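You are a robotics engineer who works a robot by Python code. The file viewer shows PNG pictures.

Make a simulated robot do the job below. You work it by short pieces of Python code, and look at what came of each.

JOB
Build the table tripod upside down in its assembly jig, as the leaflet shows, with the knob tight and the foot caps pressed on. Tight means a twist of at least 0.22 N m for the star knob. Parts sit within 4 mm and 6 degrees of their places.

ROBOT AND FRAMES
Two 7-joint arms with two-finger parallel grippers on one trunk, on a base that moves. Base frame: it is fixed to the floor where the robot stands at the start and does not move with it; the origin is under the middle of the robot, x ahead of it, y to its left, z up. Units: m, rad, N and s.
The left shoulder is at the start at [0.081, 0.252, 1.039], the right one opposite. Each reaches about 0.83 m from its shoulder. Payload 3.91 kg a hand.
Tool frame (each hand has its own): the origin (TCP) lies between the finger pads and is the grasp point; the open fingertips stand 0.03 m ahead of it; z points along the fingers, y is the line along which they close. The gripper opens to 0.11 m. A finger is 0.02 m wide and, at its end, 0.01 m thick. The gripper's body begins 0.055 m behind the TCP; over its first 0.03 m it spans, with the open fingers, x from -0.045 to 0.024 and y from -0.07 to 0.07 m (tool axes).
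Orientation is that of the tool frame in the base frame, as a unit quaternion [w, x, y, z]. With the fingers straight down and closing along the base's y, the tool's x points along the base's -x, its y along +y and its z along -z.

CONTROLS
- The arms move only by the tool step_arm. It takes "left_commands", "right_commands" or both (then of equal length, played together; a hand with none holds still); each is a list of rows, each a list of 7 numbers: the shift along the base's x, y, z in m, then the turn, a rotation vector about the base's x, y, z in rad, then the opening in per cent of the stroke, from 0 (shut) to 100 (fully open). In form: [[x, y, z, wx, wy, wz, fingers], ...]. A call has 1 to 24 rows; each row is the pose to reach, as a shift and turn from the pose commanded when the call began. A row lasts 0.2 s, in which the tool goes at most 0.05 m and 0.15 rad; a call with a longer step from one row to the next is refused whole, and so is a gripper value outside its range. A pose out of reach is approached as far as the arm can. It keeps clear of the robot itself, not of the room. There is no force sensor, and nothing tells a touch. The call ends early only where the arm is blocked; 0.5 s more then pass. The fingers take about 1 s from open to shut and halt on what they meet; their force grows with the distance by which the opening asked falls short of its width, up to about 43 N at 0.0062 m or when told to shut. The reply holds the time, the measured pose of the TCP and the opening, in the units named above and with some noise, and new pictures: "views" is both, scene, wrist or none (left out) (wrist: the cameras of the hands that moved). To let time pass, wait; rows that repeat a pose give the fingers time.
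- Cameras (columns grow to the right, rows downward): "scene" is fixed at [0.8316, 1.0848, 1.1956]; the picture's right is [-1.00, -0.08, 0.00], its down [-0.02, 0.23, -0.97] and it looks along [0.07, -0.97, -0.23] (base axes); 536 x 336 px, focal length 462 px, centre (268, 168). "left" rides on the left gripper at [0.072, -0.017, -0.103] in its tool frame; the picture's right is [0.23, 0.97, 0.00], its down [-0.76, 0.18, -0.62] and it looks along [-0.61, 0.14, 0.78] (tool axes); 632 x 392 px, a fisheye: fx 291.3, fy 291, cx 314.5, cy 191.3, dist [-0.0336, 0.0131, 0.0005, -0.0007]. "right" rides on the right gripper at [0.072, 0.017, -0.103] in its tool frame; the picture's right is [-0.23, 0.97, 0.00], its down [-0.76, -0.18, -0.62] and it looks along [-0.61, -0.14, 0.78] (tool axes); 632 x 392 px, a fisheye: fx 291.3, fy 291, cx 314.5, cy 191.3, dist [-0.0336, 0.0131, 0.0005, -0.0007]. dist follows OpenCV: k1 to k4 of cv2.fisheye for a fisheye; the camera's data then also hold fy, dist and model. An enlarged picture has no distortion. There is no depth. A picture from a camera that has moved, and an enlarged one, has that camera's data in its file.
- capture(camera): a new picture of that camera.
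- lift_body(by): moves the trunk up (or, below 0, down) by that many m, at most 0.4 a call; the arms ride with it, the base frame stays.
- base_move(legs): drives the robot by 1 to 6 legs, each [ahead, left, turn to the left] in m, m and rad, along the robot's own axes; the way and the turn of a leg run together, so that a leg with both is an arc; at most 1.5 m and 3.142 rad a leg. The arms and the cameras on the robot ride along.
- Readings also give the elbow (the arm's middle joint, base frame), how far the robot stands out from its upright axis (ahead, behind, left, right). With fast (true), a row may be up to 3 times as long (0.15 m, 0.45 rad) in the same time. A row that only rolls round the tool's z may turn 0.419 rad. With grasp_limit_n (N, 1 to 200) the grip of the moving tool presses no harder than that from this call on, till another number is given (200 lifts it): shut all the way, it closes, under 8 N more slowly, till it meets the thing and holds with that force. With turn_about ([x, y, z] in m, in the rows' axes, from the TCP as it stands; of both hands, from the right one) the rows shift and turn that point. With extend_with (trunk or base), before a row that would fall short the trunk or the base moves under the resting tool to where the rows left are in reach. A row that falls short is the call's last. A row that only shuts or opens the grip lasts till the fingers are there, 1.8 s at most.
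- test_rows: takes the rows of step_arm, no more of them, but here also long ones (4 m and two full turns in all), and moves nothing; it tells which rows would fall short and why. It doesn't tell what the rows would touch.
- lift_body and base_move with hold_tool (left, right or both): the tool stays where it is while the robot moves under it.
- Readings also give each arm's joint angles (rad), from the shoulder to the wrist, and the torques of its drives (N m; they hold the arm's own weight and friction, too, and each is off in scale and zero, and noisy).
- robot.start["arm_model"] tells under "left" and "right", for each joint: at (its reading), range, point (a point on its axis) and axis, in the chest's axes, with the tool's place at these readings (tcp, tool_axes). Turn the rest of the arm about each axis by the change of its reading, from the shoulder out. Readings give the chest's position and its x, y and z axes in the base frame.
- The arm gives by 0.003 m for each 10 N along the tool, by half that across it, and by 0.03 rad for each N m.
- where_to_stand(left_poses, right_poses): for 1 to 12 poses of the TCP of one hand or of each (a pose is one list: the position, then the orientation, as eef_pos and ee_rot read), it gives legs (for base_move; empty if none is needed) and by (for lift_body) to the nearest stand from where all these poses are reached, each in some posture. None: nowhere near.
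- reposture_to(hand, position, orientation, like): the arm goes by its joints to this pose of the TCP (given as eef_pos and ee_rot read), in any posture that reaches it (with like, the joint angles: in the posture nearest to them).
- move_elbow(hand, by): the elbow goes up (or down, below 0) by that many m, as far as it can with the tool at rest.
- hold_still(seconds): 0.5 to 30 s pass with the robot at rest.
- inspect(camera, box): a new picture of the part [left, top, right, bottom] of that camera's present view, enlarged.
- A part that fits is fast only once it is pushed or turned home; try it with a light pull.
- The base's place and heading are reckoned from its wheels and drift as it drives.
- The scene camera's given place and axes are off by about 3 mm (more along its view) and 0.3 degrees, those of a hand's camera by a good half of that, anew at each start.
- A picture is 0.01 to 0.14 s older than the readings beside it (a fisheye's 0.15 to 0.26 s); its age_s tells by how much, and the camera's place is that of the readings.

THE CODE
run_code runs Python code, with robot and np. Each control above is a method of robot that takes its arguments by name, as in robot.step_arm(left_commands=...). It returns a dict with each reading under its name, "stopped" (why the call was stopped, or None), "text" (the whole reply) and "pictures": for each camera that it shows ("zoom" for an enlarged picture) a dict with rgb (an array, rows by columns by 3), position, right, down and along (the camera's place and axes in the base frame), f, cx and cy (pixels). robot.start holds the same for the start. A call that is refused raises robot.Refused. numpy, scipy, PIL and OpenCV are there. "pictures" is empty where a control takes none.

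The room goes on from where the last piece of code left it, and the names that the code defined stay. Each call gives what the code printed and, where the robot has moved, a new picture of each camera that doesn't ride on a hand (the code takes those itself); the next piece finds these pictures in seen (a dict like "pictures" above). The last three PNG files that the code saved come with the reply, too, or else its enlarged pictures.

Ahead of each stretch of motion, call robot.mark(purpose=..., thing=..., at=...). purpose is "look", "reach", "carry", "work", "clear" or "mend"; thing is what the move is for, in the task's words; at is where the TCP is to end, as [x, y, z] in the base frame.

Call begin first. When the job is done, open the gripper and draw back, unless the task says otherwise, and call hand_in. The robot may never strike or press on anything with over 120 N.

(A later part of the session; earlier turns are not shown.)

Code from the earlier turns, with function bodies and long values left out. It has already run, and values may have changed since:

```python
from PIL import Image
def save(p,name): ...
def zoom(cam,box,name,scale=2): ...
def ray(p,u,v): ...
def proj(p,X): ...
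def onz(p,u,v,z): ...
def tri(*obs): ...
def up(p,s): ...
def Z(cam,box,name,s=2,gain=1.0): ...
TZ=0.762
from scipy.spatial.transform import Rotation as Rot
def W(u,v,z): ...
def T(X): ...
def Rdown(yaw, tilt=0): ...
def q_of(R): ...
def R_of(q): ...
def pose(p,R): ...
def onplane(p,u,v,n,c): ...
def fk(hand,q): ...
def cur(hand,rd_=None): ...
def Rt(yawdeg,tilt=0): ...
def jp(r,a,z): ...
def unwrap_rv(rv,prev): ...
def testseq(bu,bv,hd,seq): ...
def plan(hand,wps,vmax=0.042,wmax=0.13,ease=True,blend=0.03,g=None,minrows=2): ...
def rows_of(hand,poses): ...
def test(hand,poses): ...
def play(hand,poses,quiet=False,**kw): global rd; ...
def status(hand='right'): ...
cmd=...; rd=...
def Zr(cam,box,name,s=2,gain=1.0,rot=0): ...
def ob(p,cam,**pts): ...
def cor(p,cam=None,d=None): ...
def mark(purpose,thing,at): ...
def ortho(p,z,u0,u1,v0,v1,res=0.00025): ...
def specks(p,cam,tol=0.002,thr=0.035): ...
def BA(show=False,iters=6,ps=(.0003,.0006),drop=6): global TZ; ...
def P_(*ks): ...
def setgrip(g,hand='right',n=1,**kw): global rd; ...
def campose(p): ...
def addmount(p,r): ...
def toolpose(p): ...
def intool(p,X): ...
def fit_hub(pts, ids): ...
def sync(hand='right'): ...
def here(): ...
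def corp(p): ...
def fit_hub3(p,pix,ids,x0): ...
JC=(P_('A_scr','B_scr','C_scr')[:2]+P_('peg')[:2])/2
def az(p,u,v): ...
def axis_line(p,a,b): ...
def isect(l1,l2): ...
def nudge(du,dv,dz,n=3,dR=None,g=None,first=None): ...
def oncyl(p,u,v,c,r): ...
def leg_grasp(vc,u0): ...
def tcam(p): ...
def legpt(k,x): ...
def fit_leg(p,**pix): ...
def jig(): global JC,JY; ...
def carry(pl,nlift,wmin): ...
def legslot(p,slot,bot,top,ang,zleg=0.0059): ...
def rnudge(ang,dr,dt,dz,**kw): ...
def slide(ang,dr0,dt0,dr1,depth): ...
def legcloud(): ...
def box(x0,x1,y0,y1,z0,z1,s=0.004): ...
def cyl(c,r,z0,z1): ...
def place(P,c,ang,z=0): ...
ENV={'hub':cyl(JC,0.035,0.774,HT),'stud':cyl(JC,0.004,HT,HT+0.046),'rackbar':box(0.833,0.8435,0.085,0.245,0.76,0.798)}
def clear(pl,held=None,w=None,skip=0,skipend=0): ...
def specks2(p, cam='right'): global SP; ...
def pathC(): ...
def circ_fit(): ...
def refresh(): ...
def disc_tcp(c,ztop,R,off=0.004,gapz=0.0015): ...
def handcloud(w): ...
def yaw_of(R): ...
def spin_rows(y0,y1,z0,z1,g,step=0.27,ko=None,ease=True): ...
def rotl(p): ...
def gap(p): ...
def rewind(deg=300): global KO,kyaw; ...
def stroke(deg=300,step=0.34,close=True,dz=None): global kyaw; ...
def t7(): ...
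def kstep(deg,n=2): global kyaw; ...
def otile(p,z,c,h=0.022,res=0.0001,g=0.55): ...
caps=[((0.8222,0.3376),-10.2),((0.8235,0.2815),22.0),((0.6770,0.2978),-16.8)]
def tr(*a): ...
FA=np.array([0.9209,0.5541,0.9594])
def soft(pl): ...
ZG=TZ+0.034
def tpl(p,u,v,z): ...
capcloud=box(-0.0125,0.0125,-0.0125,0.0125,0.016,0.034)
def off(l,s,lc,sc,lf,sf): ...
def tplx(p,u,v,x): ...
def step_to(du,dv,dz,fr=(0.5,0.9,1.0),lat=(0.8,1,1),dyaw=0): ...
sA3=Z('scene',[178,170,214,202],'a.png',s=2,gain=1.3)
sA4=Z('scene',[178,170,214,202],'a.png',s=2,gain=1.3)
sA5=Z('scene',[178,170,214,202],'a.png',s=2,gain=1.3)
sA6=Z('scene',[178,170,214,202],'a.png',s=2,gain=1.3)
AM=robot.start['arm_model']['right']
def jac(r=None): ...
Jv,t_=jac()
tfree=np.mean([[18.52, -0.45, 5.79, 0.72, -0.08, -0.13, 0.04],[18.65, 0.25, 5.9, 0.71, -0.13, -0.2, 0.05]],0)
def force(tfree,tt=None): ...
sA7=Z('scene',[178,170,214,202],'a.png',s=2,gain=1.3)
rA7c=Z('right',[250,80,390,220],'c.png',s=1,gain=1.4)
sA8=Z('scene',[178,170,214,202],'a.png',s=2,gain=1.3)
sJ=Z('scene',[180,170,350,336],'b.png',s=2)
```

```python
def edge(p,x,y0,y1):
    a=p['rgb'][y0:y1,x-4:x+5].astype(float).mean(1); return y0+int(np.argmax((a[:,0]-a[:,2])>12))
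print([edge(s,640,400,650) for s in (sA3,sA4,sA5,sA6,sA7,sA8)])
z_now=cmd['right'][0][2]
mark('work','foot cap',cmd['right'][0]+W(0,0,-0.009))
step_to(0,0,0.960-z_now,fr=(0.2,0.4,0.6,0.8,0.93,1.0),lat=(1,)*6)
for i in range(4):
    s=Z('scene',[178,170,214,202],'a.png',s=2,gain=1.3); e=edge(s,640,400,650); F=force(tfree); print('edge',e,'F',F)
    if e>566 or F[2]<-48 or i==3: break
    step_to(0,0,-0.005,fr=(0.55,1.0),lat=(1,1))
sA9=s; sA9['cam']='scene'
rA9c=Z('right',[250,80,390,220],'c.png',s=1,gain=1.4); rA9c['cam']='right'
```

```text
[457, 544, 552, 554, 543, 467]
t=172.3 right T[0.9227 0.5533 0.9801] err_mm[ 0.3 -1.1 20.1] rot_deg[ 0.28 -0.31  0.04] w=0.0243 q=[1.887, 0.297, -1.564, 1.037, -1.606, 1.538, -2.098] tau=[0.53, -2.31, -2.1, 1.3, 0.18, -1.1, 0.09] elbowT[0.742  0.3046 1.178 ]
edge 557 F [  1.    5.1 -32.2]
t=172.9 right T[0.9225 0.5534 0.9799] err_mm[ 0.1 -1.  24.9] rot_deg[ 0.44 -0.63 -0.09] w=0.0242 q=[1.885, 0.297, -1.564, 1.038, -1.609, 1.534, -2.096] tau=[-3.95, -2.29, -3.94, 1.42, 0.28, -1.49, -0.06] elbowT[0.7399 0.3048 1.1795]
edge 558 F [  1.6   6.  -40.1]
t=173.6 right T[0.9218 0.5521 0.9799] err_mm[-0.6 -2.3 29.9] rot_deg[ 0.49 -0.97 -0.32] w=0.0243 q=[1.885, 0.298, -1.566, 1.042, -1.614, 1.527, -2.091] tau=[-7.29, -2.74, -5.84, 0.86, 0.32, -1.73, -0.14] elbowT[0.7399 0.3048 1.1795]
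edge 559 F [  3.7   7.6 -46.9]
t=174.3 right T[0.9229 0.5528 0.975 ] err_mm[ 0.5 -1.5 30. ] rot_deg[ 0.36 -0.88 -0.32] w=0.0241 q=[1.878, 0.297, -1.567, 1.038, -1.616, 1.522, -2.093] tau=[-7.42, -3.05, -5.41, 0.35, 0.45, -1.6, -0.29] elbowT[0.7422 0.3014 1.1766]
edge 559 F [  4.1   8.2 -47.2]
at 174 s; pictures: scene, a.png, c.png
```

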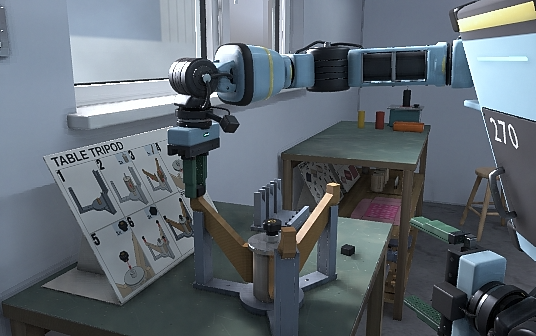

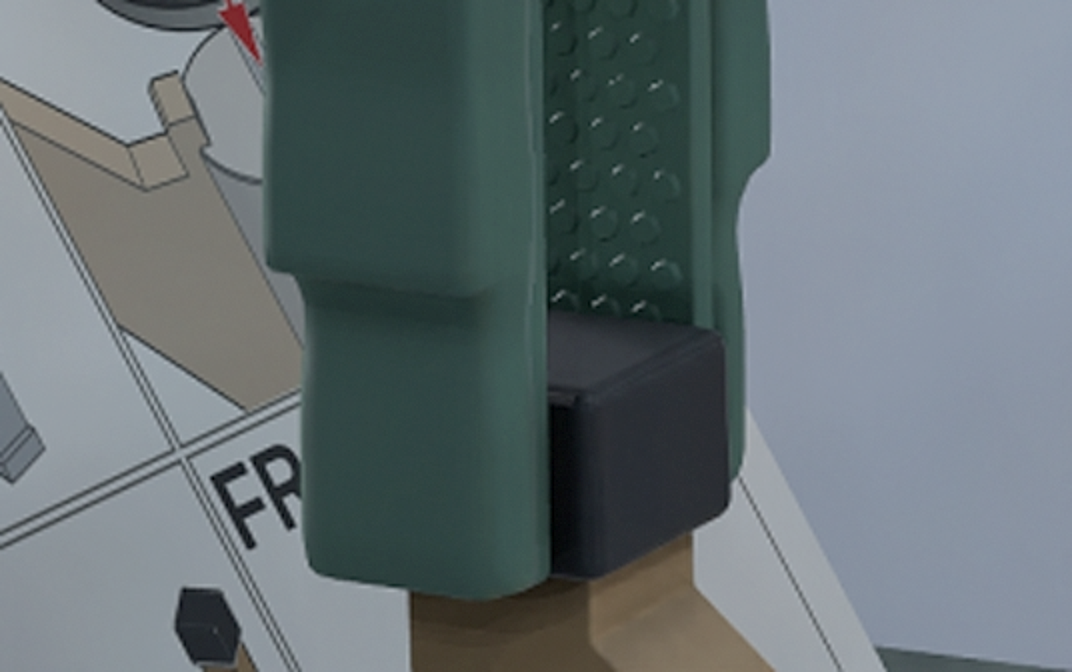

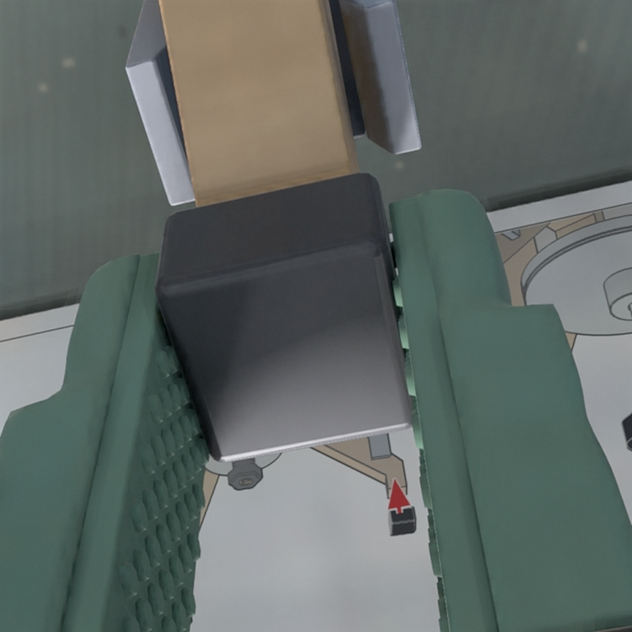

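```python
rN=robot.capture(camera='right')['pictures']['right']; rN['cam']='right'; Image.fromarray((255*(rN['rgb']/255.)**0.75).astype(np.uint8)).resize((1264,784)).save('a.png')
sL7=Z('scene',[160,198,196,234],'b.png',s=2,gain=1.7); sL7['cam']='scene'
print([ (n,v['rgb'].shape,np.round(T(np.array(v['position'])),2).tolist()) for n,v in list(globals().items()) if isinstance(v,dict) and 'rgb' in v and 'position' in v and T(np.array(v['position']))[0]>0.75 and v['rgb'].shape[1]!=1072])
```

```text
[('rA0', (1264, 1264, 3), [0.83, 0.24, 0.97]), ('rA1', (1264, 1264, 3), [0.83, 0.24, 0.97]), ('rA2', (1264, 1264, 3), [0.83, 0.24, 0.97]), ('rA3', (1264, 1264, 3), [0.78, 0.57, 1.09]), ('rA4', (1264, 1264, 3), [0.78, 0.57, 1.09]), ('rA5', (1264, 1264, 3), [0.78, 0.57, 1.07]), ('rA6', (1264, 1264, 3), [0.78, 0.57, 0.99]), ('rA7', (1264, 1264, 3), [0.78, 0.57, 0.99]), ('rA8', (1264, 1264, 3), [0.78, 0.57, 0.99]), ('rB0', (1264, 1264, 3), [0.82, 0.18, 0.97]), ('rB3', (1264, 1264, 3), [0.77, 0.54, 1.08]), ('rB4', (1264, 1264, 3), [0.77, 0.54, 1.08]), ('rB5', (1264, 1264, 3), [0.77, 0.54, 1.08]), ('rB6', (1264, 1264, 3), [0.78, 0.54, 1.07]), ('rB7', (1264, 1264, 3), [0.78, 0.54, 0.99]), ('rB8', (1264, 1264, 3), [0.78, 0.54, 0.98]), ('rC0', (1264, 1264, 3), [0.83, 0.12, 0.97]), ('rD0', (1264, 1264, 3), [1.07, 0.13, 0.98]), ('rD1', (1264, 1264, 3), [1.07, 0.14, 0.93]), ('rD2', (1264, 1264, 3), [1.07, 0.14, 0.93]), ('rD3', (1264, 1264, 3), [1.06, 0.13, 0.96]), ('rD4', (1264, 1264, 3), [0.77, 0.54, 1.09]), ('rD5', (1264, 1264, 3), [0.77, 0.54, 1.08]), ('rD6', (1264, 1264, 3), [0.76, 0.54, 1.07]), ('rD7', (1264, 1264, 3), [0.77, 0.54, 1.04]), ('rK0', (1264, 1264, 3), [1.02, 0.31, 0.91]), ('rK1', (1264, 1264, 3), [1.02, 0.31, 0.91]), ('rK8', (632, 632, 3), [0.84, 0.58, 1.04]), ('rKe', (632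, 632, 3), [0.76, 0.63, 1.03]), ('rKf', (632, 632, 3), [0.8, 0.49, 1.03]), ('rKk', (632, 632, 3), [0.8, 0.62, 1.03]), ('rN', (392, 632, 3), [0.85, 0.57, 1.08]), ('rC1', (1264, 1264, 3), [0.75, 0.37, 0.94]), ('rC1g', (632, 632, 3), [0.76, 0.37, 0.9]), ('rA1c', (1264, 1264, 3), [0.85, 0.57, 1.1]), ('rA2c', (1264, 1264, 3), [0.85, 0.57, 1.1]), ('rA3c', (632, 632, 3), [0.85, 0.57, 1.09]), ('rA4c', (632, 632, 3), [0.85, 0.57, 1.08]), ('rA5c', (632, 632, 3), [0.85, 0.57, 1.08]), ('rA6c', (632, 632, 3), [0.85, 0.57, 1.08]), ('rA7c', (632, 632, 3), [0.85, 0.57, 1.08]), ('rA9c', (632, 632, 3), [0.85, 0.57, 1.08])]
at 174 s; pictures: a.png, b.png
```

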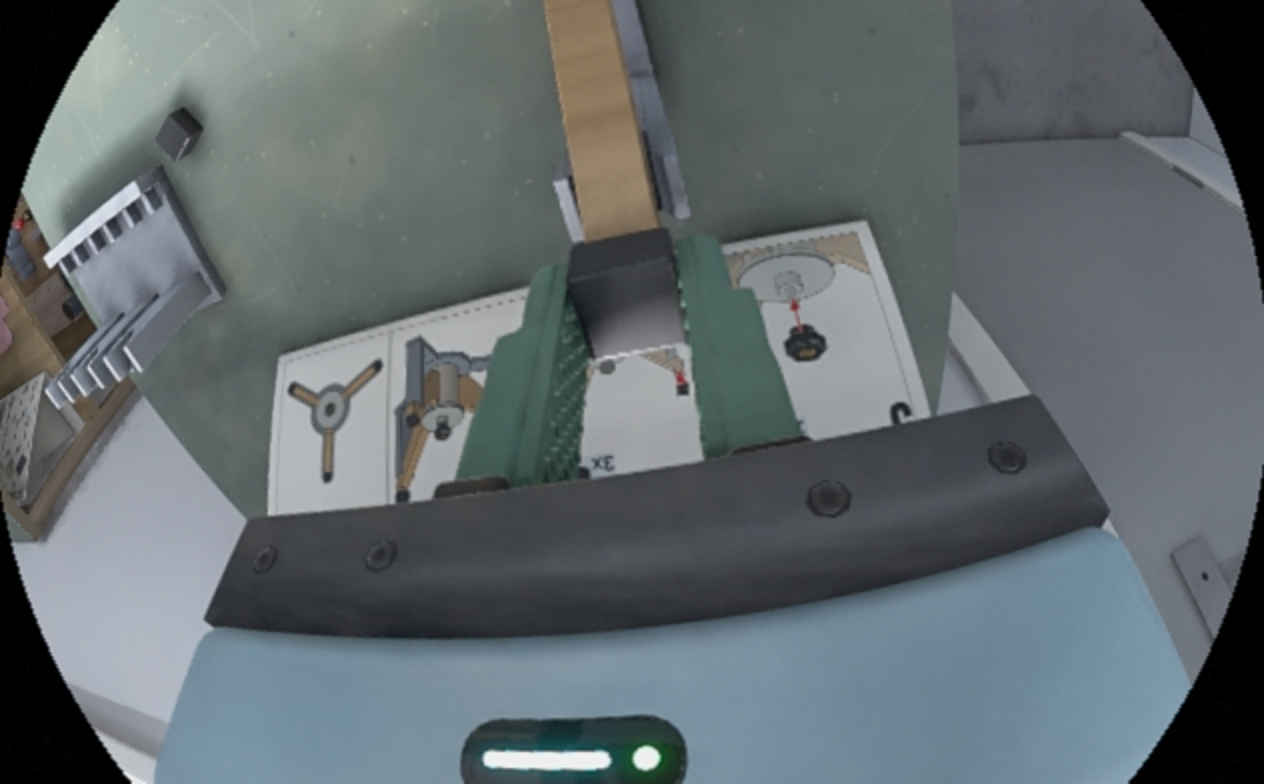

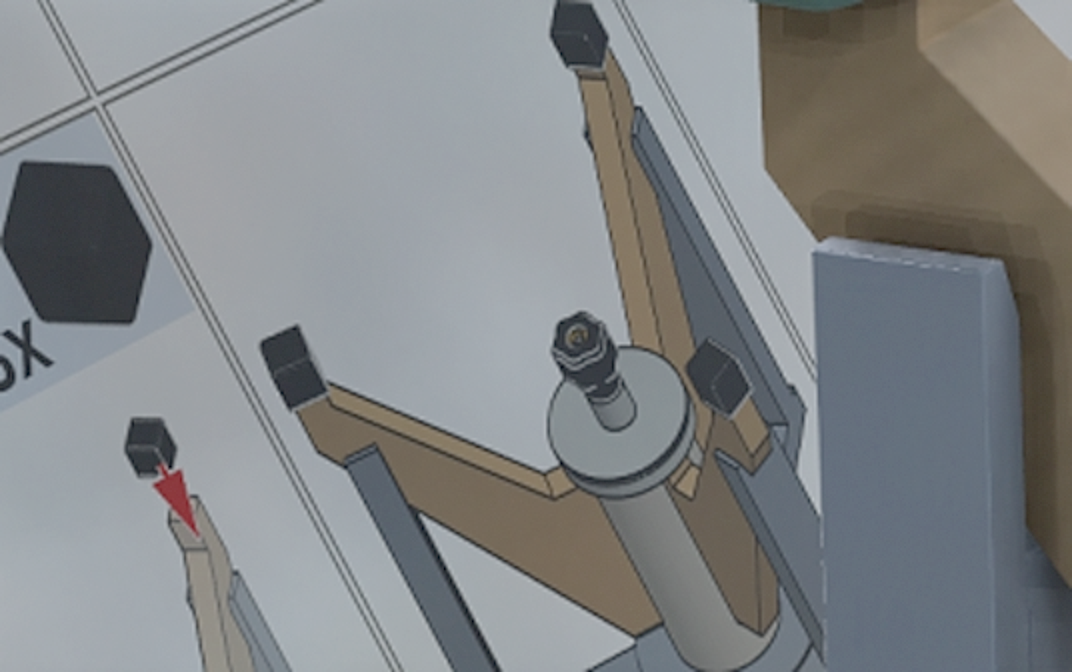

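```python
z1=Z('right',[188,180,232,256],'a.png',s=2,gain=1.7)
z2=Z('scene',[176,194,188,206],'b.png',s=2,gain=1.7)
a=z2['rgb']; Image.fromarray((255*(a/255.)**0.6).astype(np.uint8)).crop((380,200,760,500)).resize((1140,900),Image.BICUBIC).save('b.png')
```

```text
at 174 s; pictures: a.png, b.png
```

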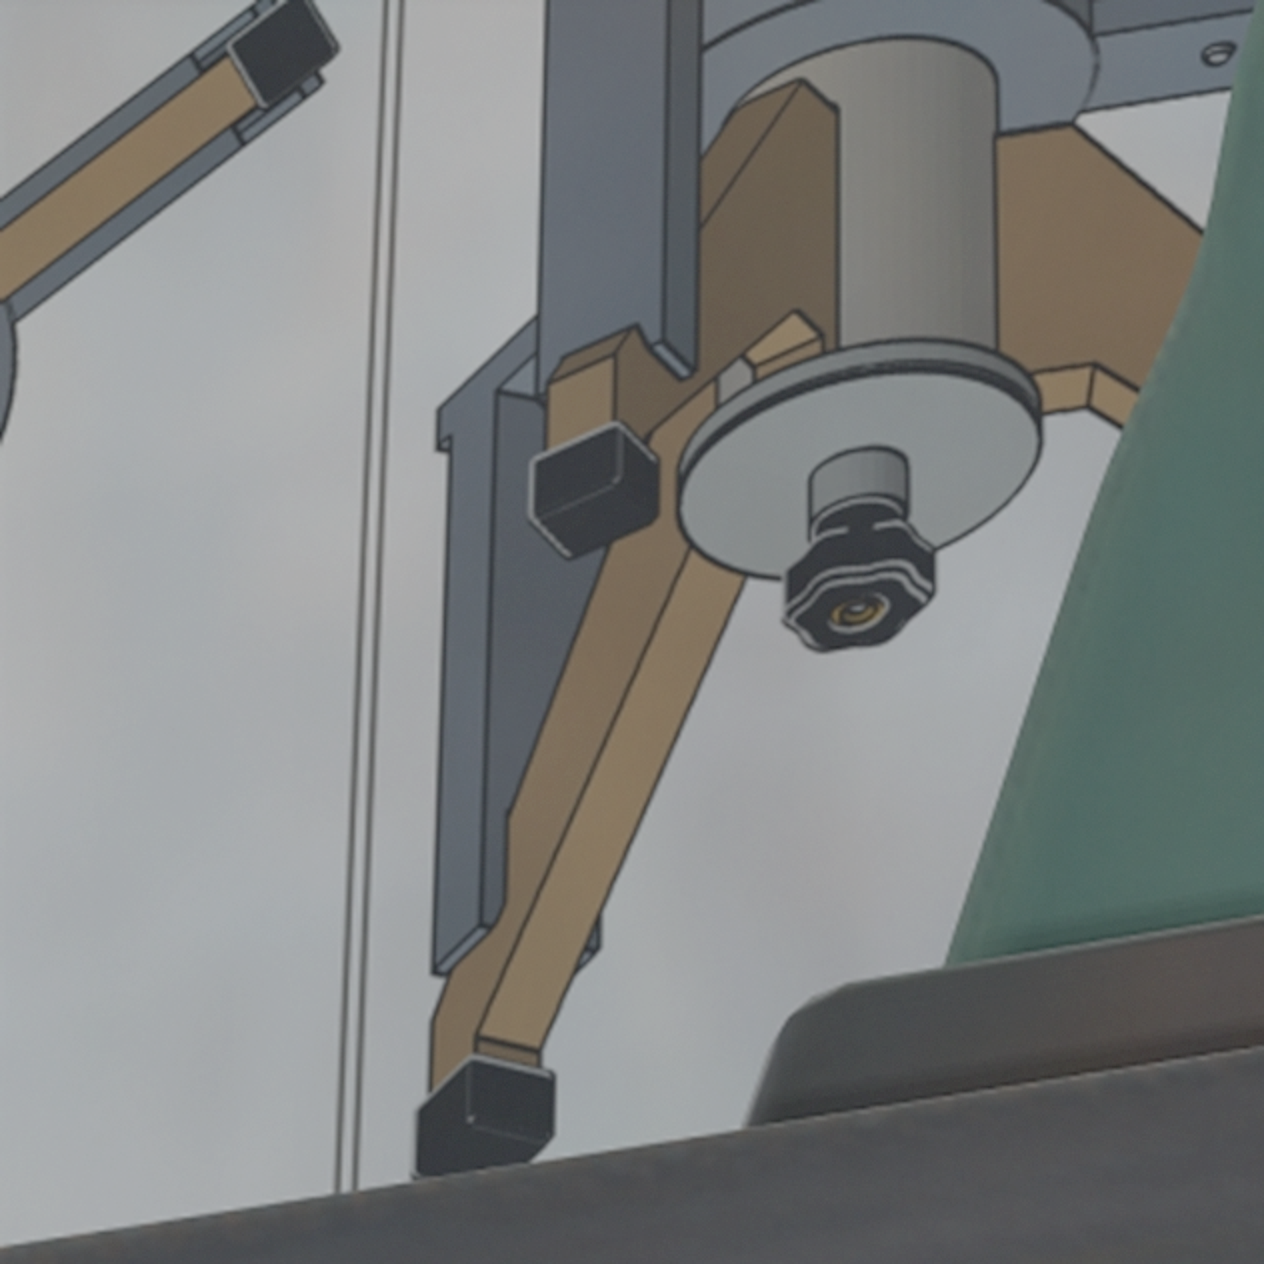

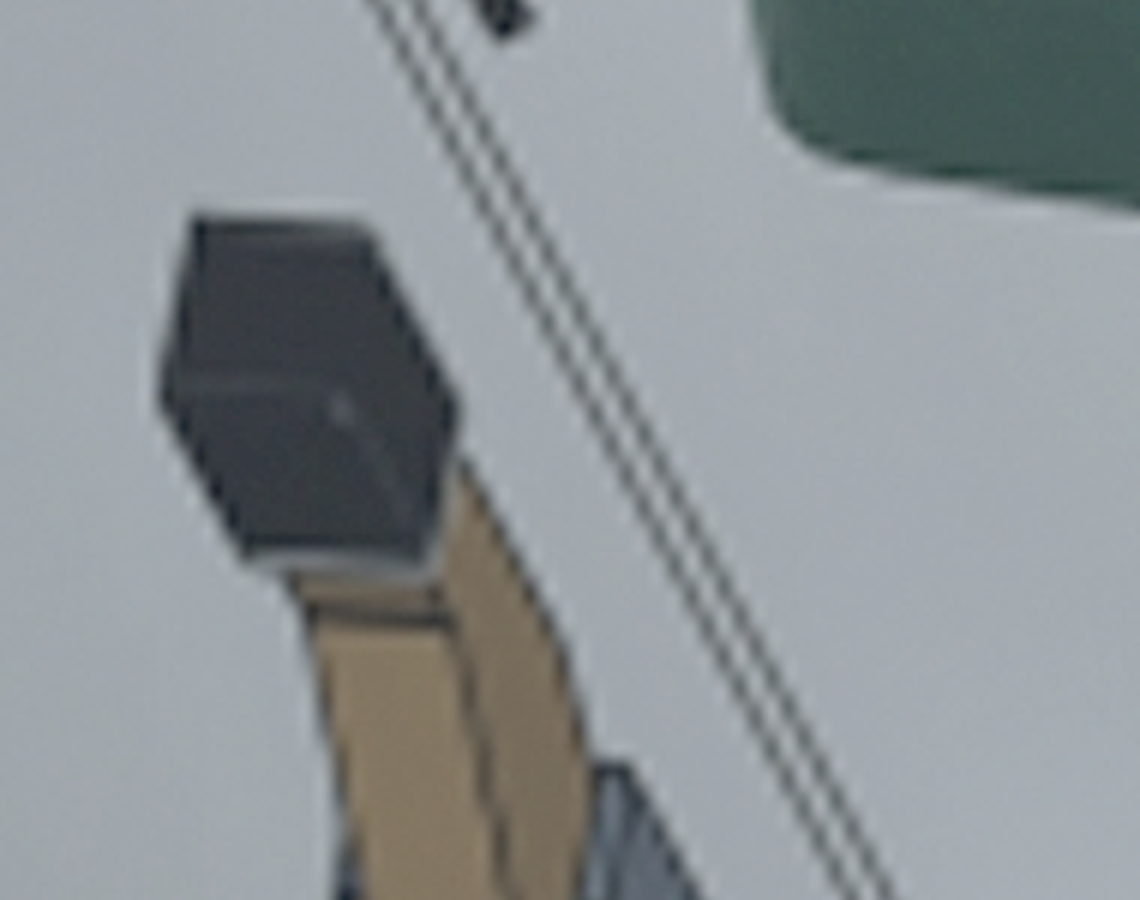

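```python
z_now=cmd['right'][0][2]
mark('work','foot cap',cmd['right'][0]+W(0,0,0.9788-z_now))
step_to(0,0,0.9788-z_now,fr=(0.25,0.55,0.8,0.94,1.0),lat=(1,)*5)
print(force(tfree))
sA10=Z('scene',[178,170,214,202],'a.png',s=2,gain=1.3); sA10['cam']='scene'; print(edge(sA10,640,400,650))
```

```text
t=175.7 right T[0.9232 0.5548 0.9771] err_mm[ 0.8  0.4 -1.7] rot_deg[ 0.1  -0.68  0.02] w=0.024 q=[1.888, 0.304, -1.567, 1.063, -1.613, 1.534, -2.08] tau=[22.62, 0.58, 7.33, -0.63, -0.34, 0.06, -0.23] elbowT[0.7436 0.3009 1.1783]
[ 2.6 -0.6  6.1]
539
at 176 s; pictures: scene, a.png
```

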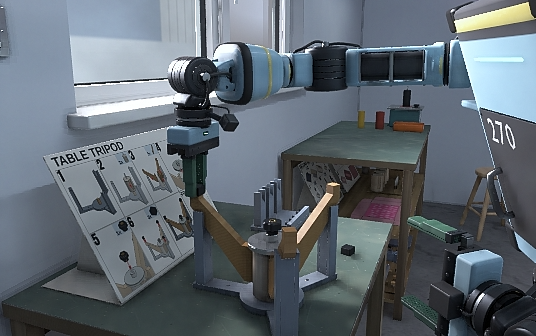

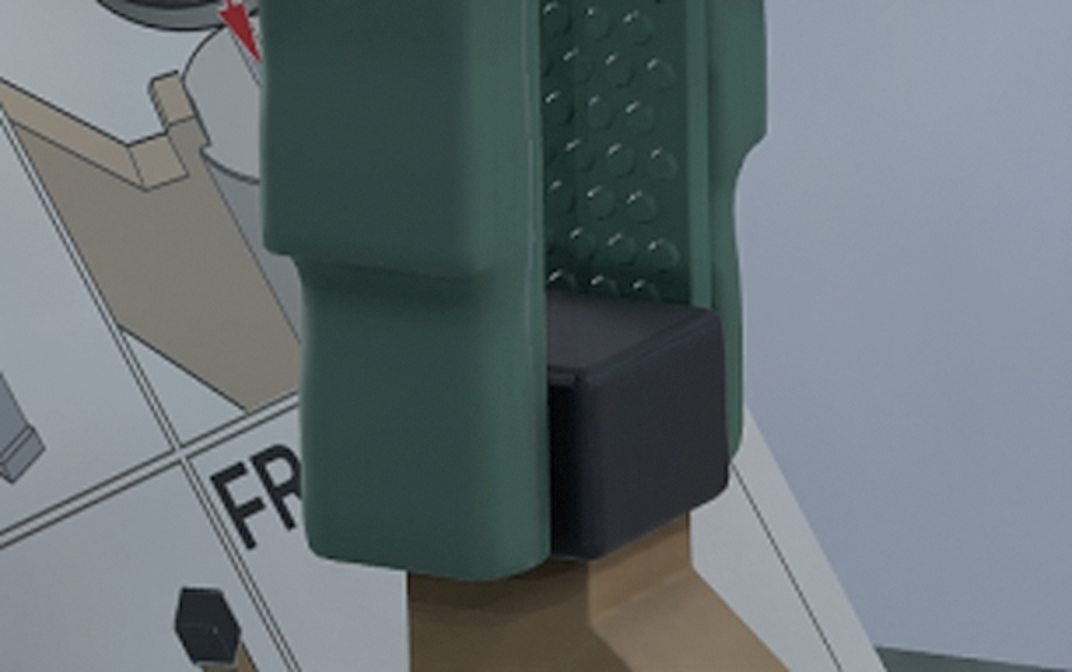

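```python
def capat(c,yaw,z0):
    P=box(-0.0125,0.0125,-0.0125,0.0125,z0,z0+0.0185); a=np.radians(yaw); M=np.array([[np.cos(a),-np.sin(a),0],[np.sin(a),np.cos(a),0],[0,0,1]])
    return P@M.T+np.array([c[0],c[1],0])
ENV['capA']=capat(FA,-0.6,0.947)
p,R=cmd['right']
mark('clear','foot cap',p+np.array([0,0,0.04]))
play('right',[(p+[0,0,-0.002],R,0),(p+[0,0,-0.002],R,38)])
sA11=Z('scene',[178,170,214,202],'a.png',s=2,gain=1.3); sA11['cam']='scene'; print(edge(sA11,640,400,650))
p,R=cmd['right']
c,y=caps[1][0],caps[1][1]-90
hov=W(c[0],c[1],0.835)
pl=soft(plan('right',[(p+np.array([0,0,0.045]),R,38),(W(0.865,0.42,0.985),Rt(-38),38),(W(c[0],c[1]+0.012,0.89),Rt(y+6),38),(hov,Rt(y),38)],vmax=0.04,wmax=0.135,blend=0.02))
print(len(pl),clear(pl),test('right',pl))
print(clear(pl+[(W(c[0],c[1],ZG),Rt(y),34)],skip=len(pl)))
```

```text
t=176.6 right T[0.9229 0.5525 0.9778] err_mm[ 0.5 -1.9  1. ] rot_deg[-0.28  0.31 -0.09] w=0.042 q=[1.887, 0.295, -1.566, 1.038, -1.602, 1.548, -2.096] tau=[18.65, -1.07, 5.89, 0.16, -0.05, -0.15, 0.02] elbowT[0.7461 0.3032 1.1794]
550
14 {'postA': (0.031, 1), 'legA': (0.011, 1), 'capA': (0.008, 2), 'rackbar': (0.033, 14)} every row is in reach
{'rackbar': (0.028, 15)}
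at 177 s; pictures: scene, a.png
```

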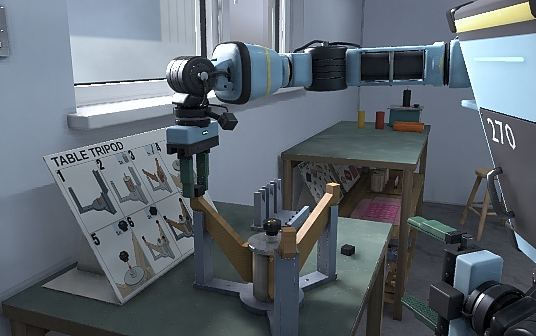

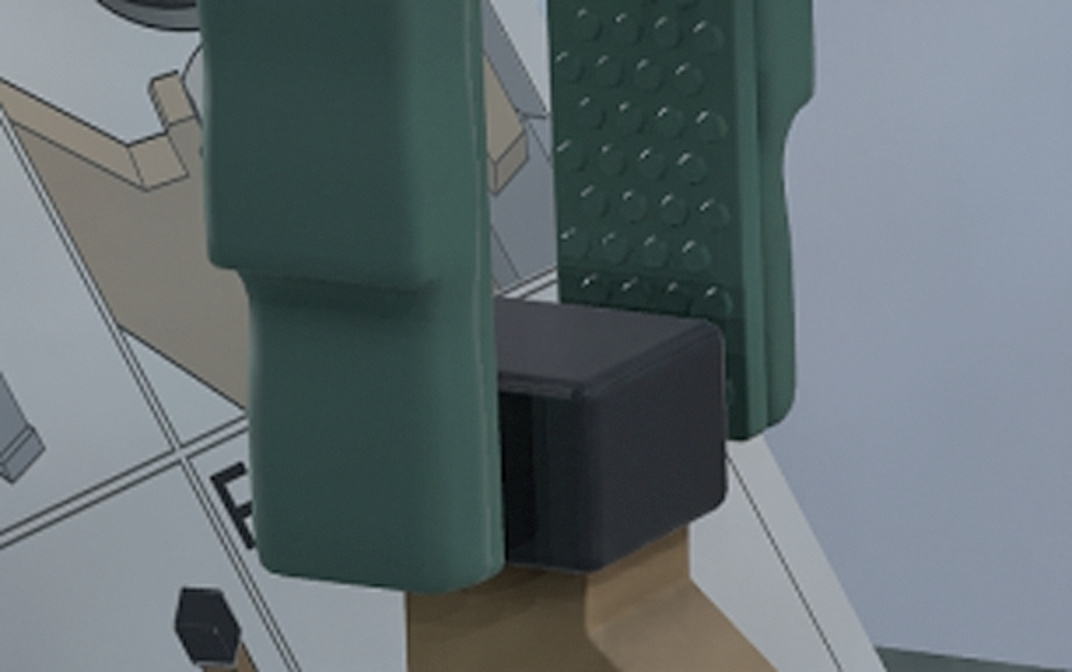

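```python
mark('reach','foot cap',W(c[0],c[1],ZG))
play('right',pl)
rC2=Z('right',[240,60,400,220],'a.png',s=2,gain=1.4); rC2['cam']='right'
Image.fromarray(otile(rC2,TZ+0.018,c)).save('a.png')
sFB=Z('scene',[316,168,352,200],'b.png',s=2,gain=1.3); sFB['cam']='scene'
lFB=Z('left',[285,5,315,35],'c.png',s=2,gain=1.3); lFB['cam']='left'
tp,Rr=here(); print(T(tp),yaw_of(Rr))
```

```text
t=180.3 right T[0.8242 0.2819 0.8349] err_mm[ 0.7  0.4 -0.1] rot_deg[0.2  0.41 0.39] w=0.042 q=[1.627, 1.103, -1.698, 1.782, -1.791, 1.218, -0.944] tau=[11.63, 2.62, 6.41, 1.57, -0.16, -0.08, 0.02] elbowT[0.6499 0.0521 1.1385]
[0.8238 0.2815 0.8355] -67.5856910216376
at 180 s; pictures: scene, a.png, b.png, c.png
```

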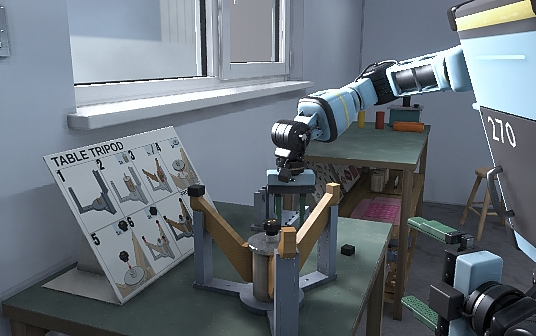

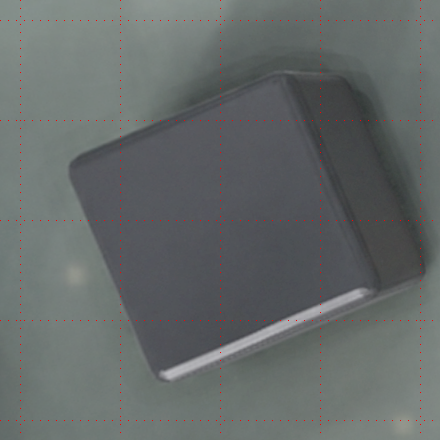

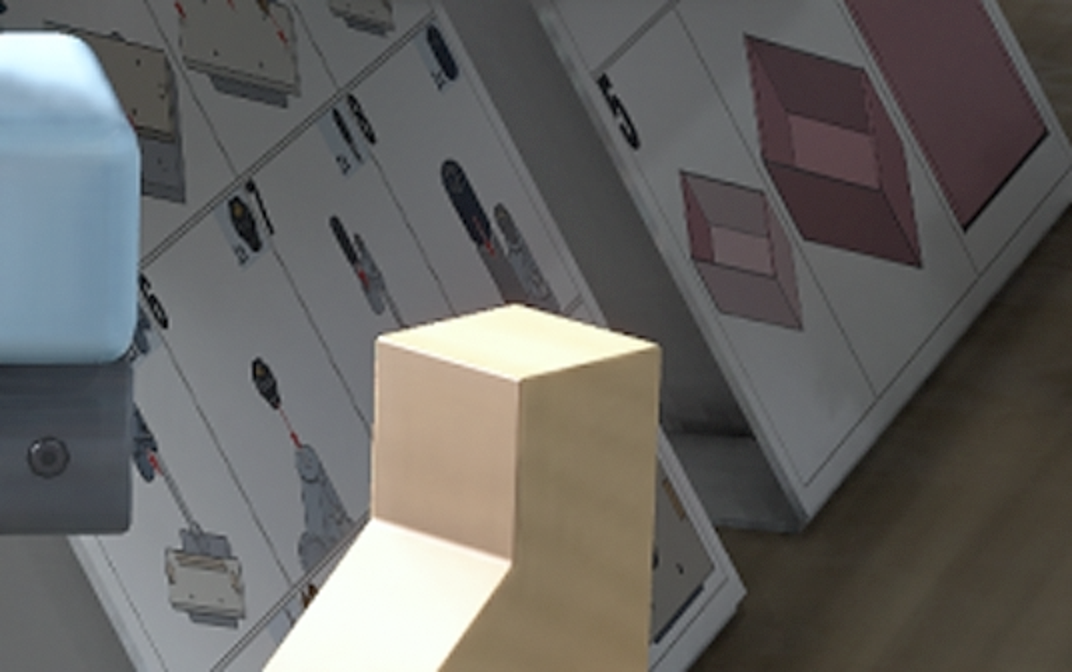

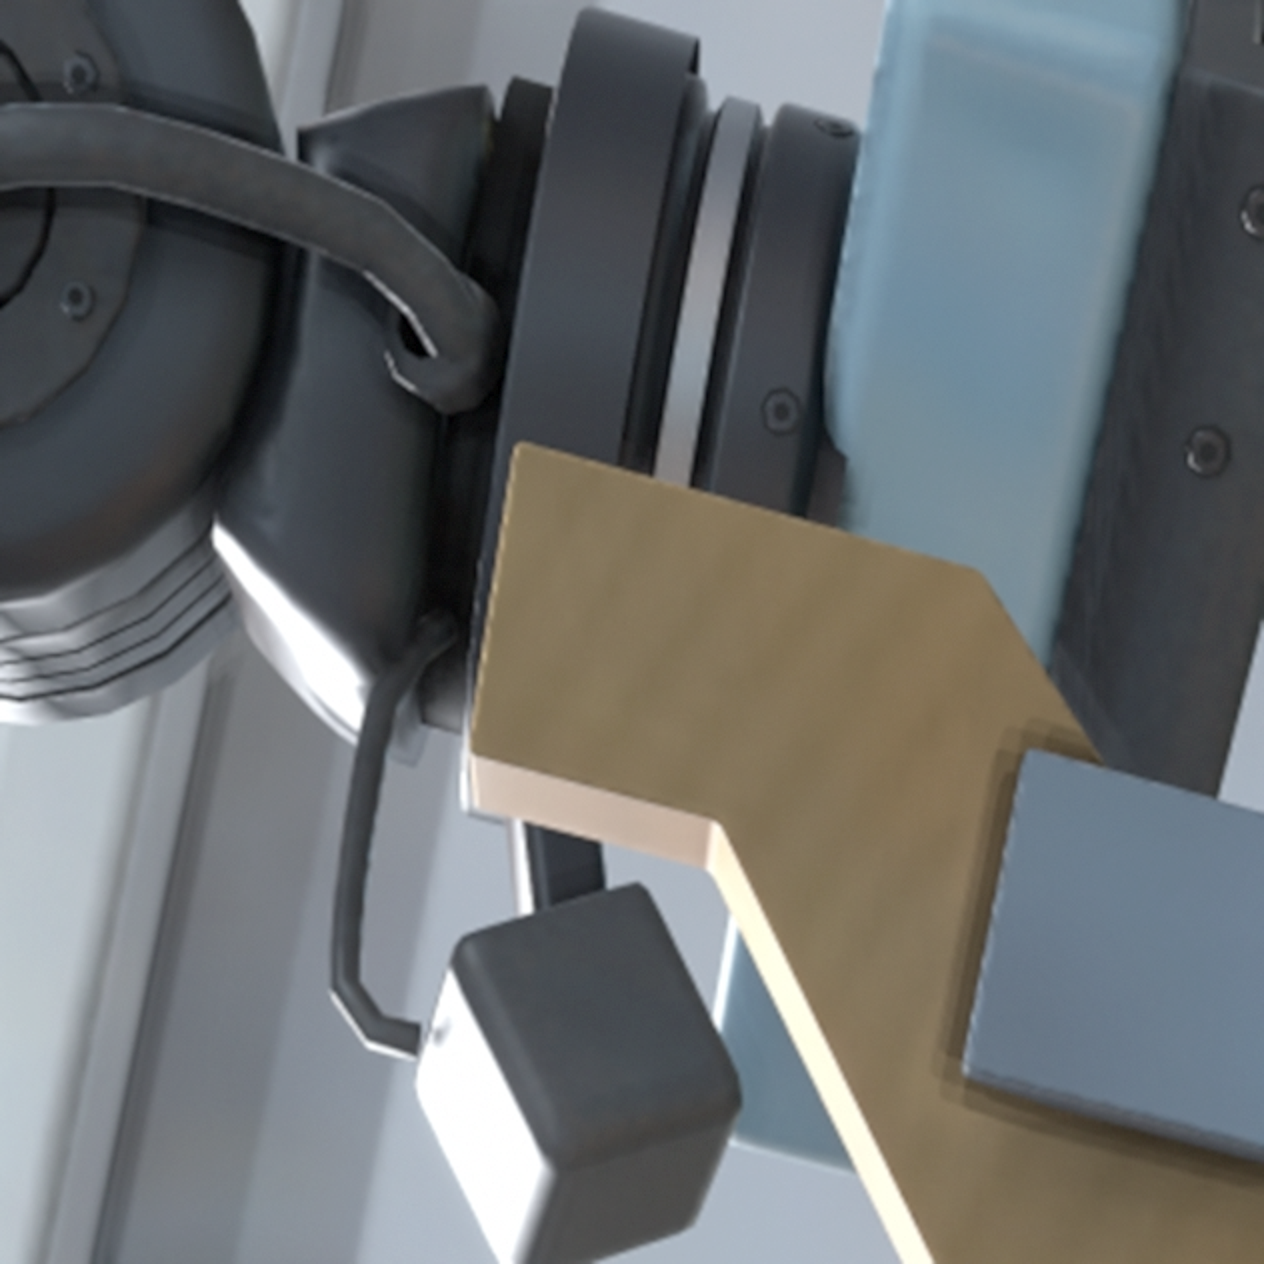

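```python
B=[T(tri((cor(sFB),*s),(cor(lFB),*l))[0]) for s,l in (((660,346),(514,443)),((520,380),(472,754)),((377,341),(478,808)))]
print(np.array(B)); FB=(B[0]+B[2])/2; print(FB)
cs=np.array([T(onz(cor(sFB),u,v,FB[2])) for u,v in ((377,341),(520,380),(660,346),(516,305))]); print(cs,cs.mean(0))
e=(cs[2]-cs[1])+(cs[3]-cs[0]); e2=(cs[0]-cs[1])+(cs[3]-cs[2]); print(np.degrees(np.arctan2(e[1],e[0])),np.degrees(np.arctan2(e2[1],e2[0]))-90, np.degrees(np.arctan2(FB[1]-JC[1],FB[0]-JC[0])))
g2=W(0.8236,0.2818,ZG)
mark('reach','foot cap',g2)
pl=plan('right',[(g2,Rt(y-0.3),34)],vmax=0.02)
play('right',pl+[(g2,Rt(y-0.3),0)])
rC2g=Z('right',[250,80,390,220],'a.png',s=1,gain=1.4); rC2g['cam']='right'
tp,Rr=here(); print(T(tp),yaw_of(Rr))
```

```text
[[0.6758 0.4196 0.9584]
 [0.6855 0.4354 0.958 ]
 [0.7013 0.4264 0.9579]]
[0.6885 0.423  0.9581]
[[0.7013 0.4252 0.9581]
 [0.6856 0.4336 0.9581]
 [0.6761 0.4169 0.9581]
 [0.6922 0.4075 0.9581]] [0.6888 0.4208 0.9581]
-118.45193006726254 -119.39374128916008 -120.59004812624849
t=182.2 right T[0.8238 0.2806 0.7953] err_mm[ 0.2 -1.2 -0.1] rot_deg[0.31 0.11 0.21] w=0.0242 q=[1.553, 1.063, -1.714, 1.714, -1.836, 1.134, -0.939] tau=[11.92, 4.38, 6.32, 1.17, -0.07, -0.16, -0.08] elbowT[0.6514 0.0614 1.1213]
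[0.8227 0.2809 0.7956] -68.16667799040872
at 182 s; pictures: scene, a.png
```

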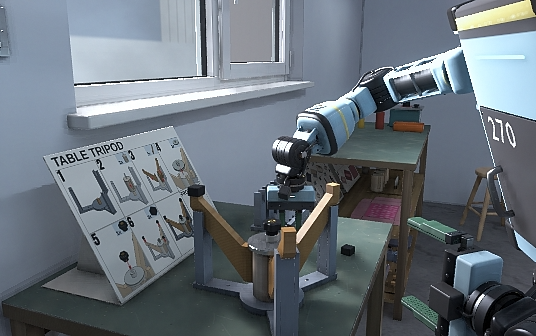

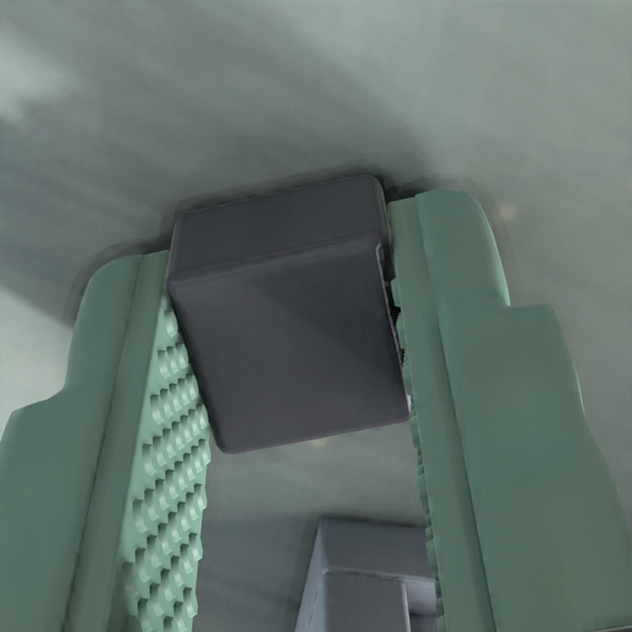

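```python
cs=np.array([tpl(rC2g,u,v,0.0168) for u,v in ((166,281),(388,234),(412,421),(220,456))]); print(cs,cs.mean(0))
CO=np.array([cs.mean(0)[0],0.0002,0])
p,R=cmd['right']; RB=Rt(-120.3)
hovB=W(FB[0],FB[1],FB[2]+0.034+0.008)-RB.apply(CO)
pl=soft(plan('right',[(p+np.array([0,0,0.085]),R,0),(W(0.755,0.355,1.005),Rt(-100),0),(hovB+W(0.01,-0.01,0.02),RB,0),(hovB,RB,0)],vmax=0.04,wmax=0.135,blend=0.02))
cl=clear(pl,capcloud,0.0242); ts=test('right',pl); print(len(pl),cl,ts)
if 'every row' in str(ts) and min(v[0] for v in cl.values())>0.006:
    mark('carry','foot cap',hovB-np.array([0,0,0.02]))
    play('right',pl+[pl[-1]])
    sB1=Z('scene',[316,163,352,195],'a.png',s=2,gain=1.3); sB1['cam']='scene'
    lB1=Z('left',[278,2,308,32],'b.png',s=2,gain=1.3); lB1['cam']='left'
    rB1c=Z('right',[250,80,390,220],'c.png',s=2,gain=1.4); rB1c['cam']='right'
    tp,Rr=here(); print(T(tp),yaw_of(Rr))
```

```text
[[ 0.0108 -0.0117  0.0168]
 [ 0.0108  0.0129  0.0168]
 [-0.0135  0.0114  0.0168]
 [-0.0134 -0.0121  0.0168]] [-0.0013  0.0001  0.0168]
12 {'rackbar': (0.025, 1), 'legB': (0.008, 12)} every row is in reach
t=185.1 right T[0.6903 0.4245 0.999 ] err_mm[ 1.2  0.3 -1.1] rot_deg[ 0.23 -0.11  0.17] w=0.0242 q=[1.883, 0.887, -1.532, 2.3, -1.593, 1.59, 0.66] tau=[11.28, 0.49, 5.68, 0.17, -0.1, -0.2, -0.03] elbowT[0.7001 0.1125 1.1814]
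[0.6904 0.4241 0.9998] -120.06503275950843
at 185 s; pictures: scene, a.png, b.png, c.png
```

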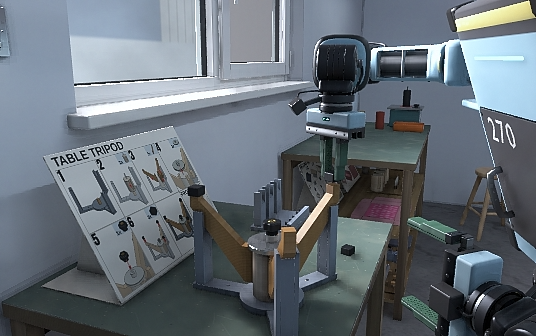

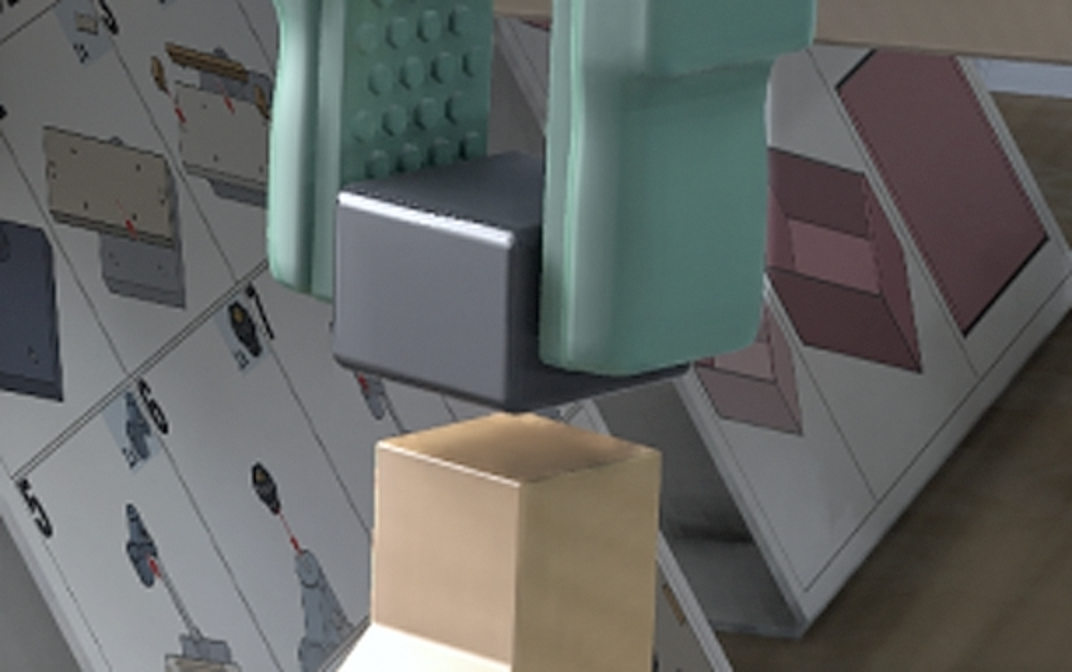

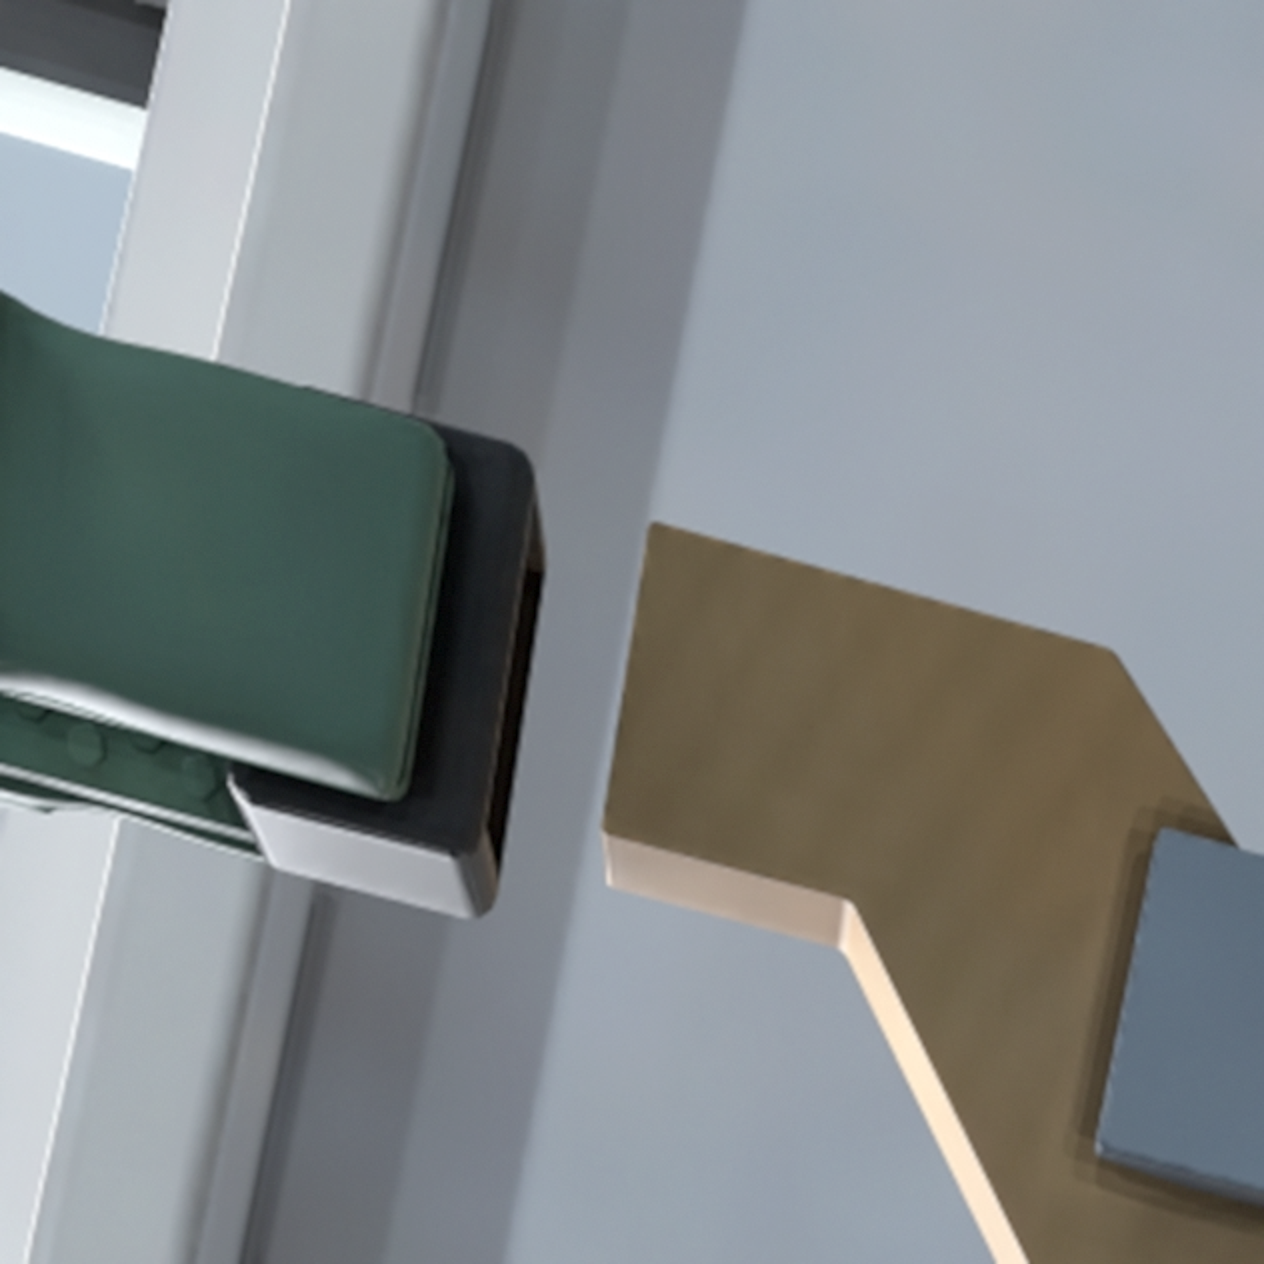

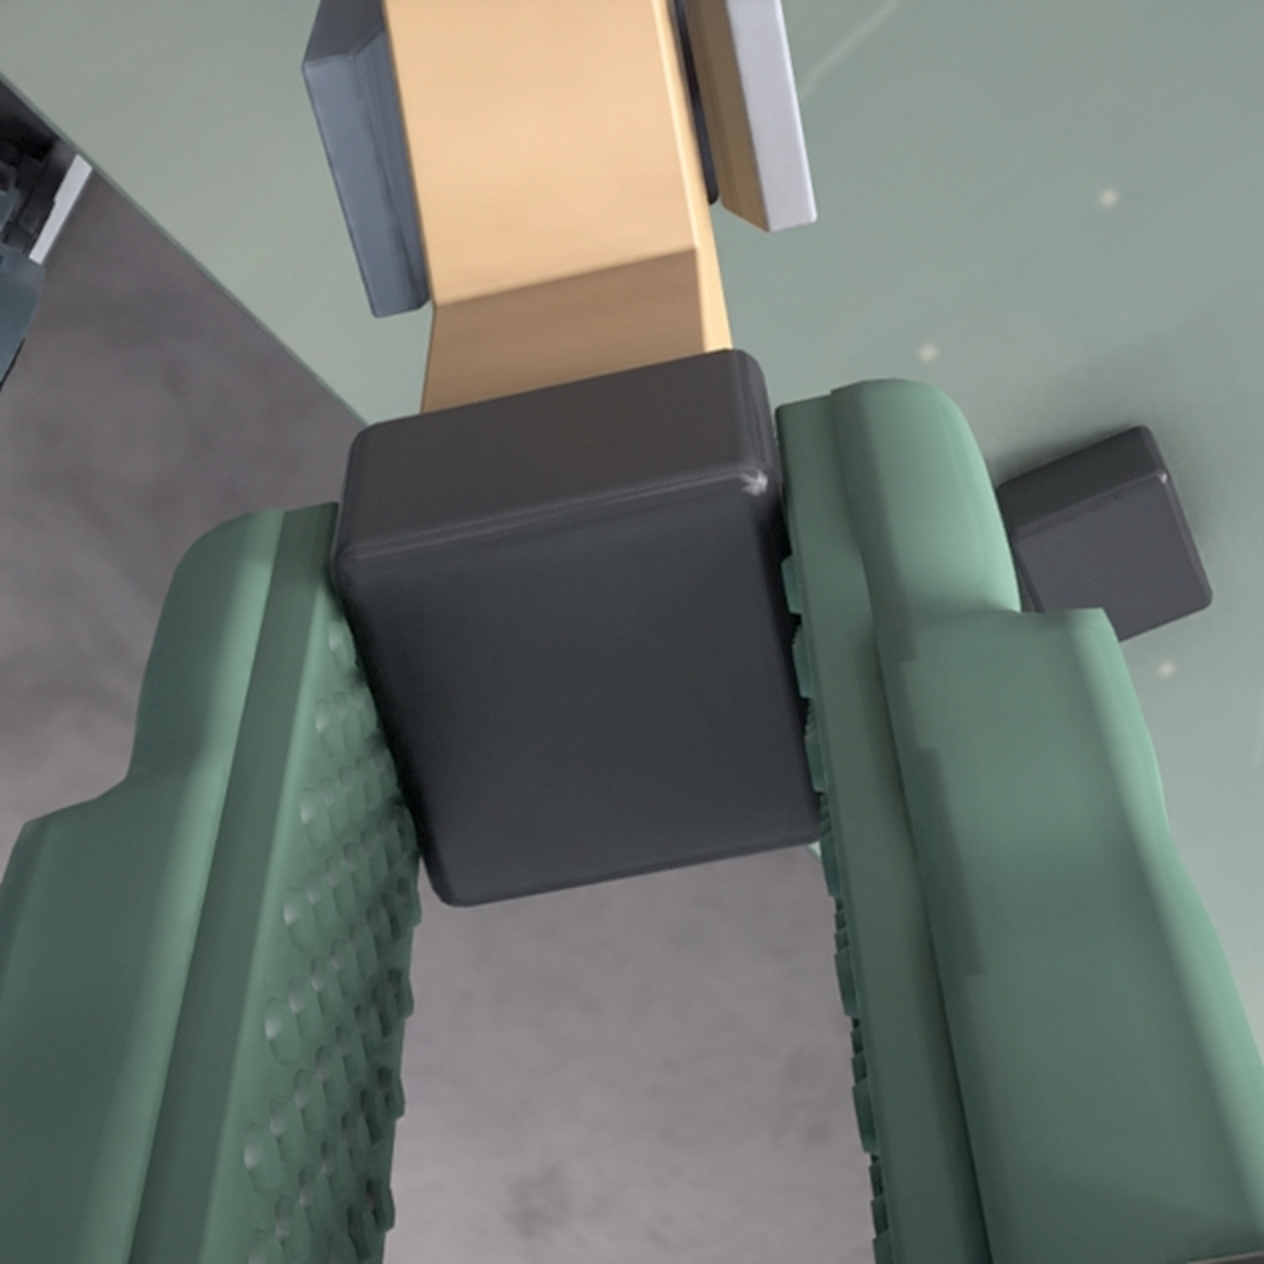

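```python
d,k,f=off(lB1,sB1,((495,438),(455,914)),((334,345),(691,365)),((680,527),(640,893)),((376,460),(661,465)))
print('foot',[tplx(rB1c,u,v,CO[0]+0.0094) for u,v in ((421,411),(703,351),(437,304),(695,247))])
print('tool y in table',T(RB.apply([0,1,0])),'shift along tool y',d@T(RB.apply([0,1,0]))[:2]*1000,'x',d@T(RB.apply([1,0,0]))[:2]*1000)
```

```text
cap [0.689  0.4241] [0.0142 0.0166] foot [0.6882 0.4233] [0.011  0.0133] shift mm [-0.7827 -0.7979]
foot [array([ 0.0081, -0.0087,  0.0403]), array([0.0081, 0.0093, 0.0401]), array([ 0.0081, -0.0085,  0.0572]), array([0.0081, 0.0094, 0.0571])]
tool y in table [ 0.8634 -0.5045  0.    ] shift along tool y -0.27321539066821454 x -1.0837688108413248
at 185 s; pictures: none, as the robot has not moved
```

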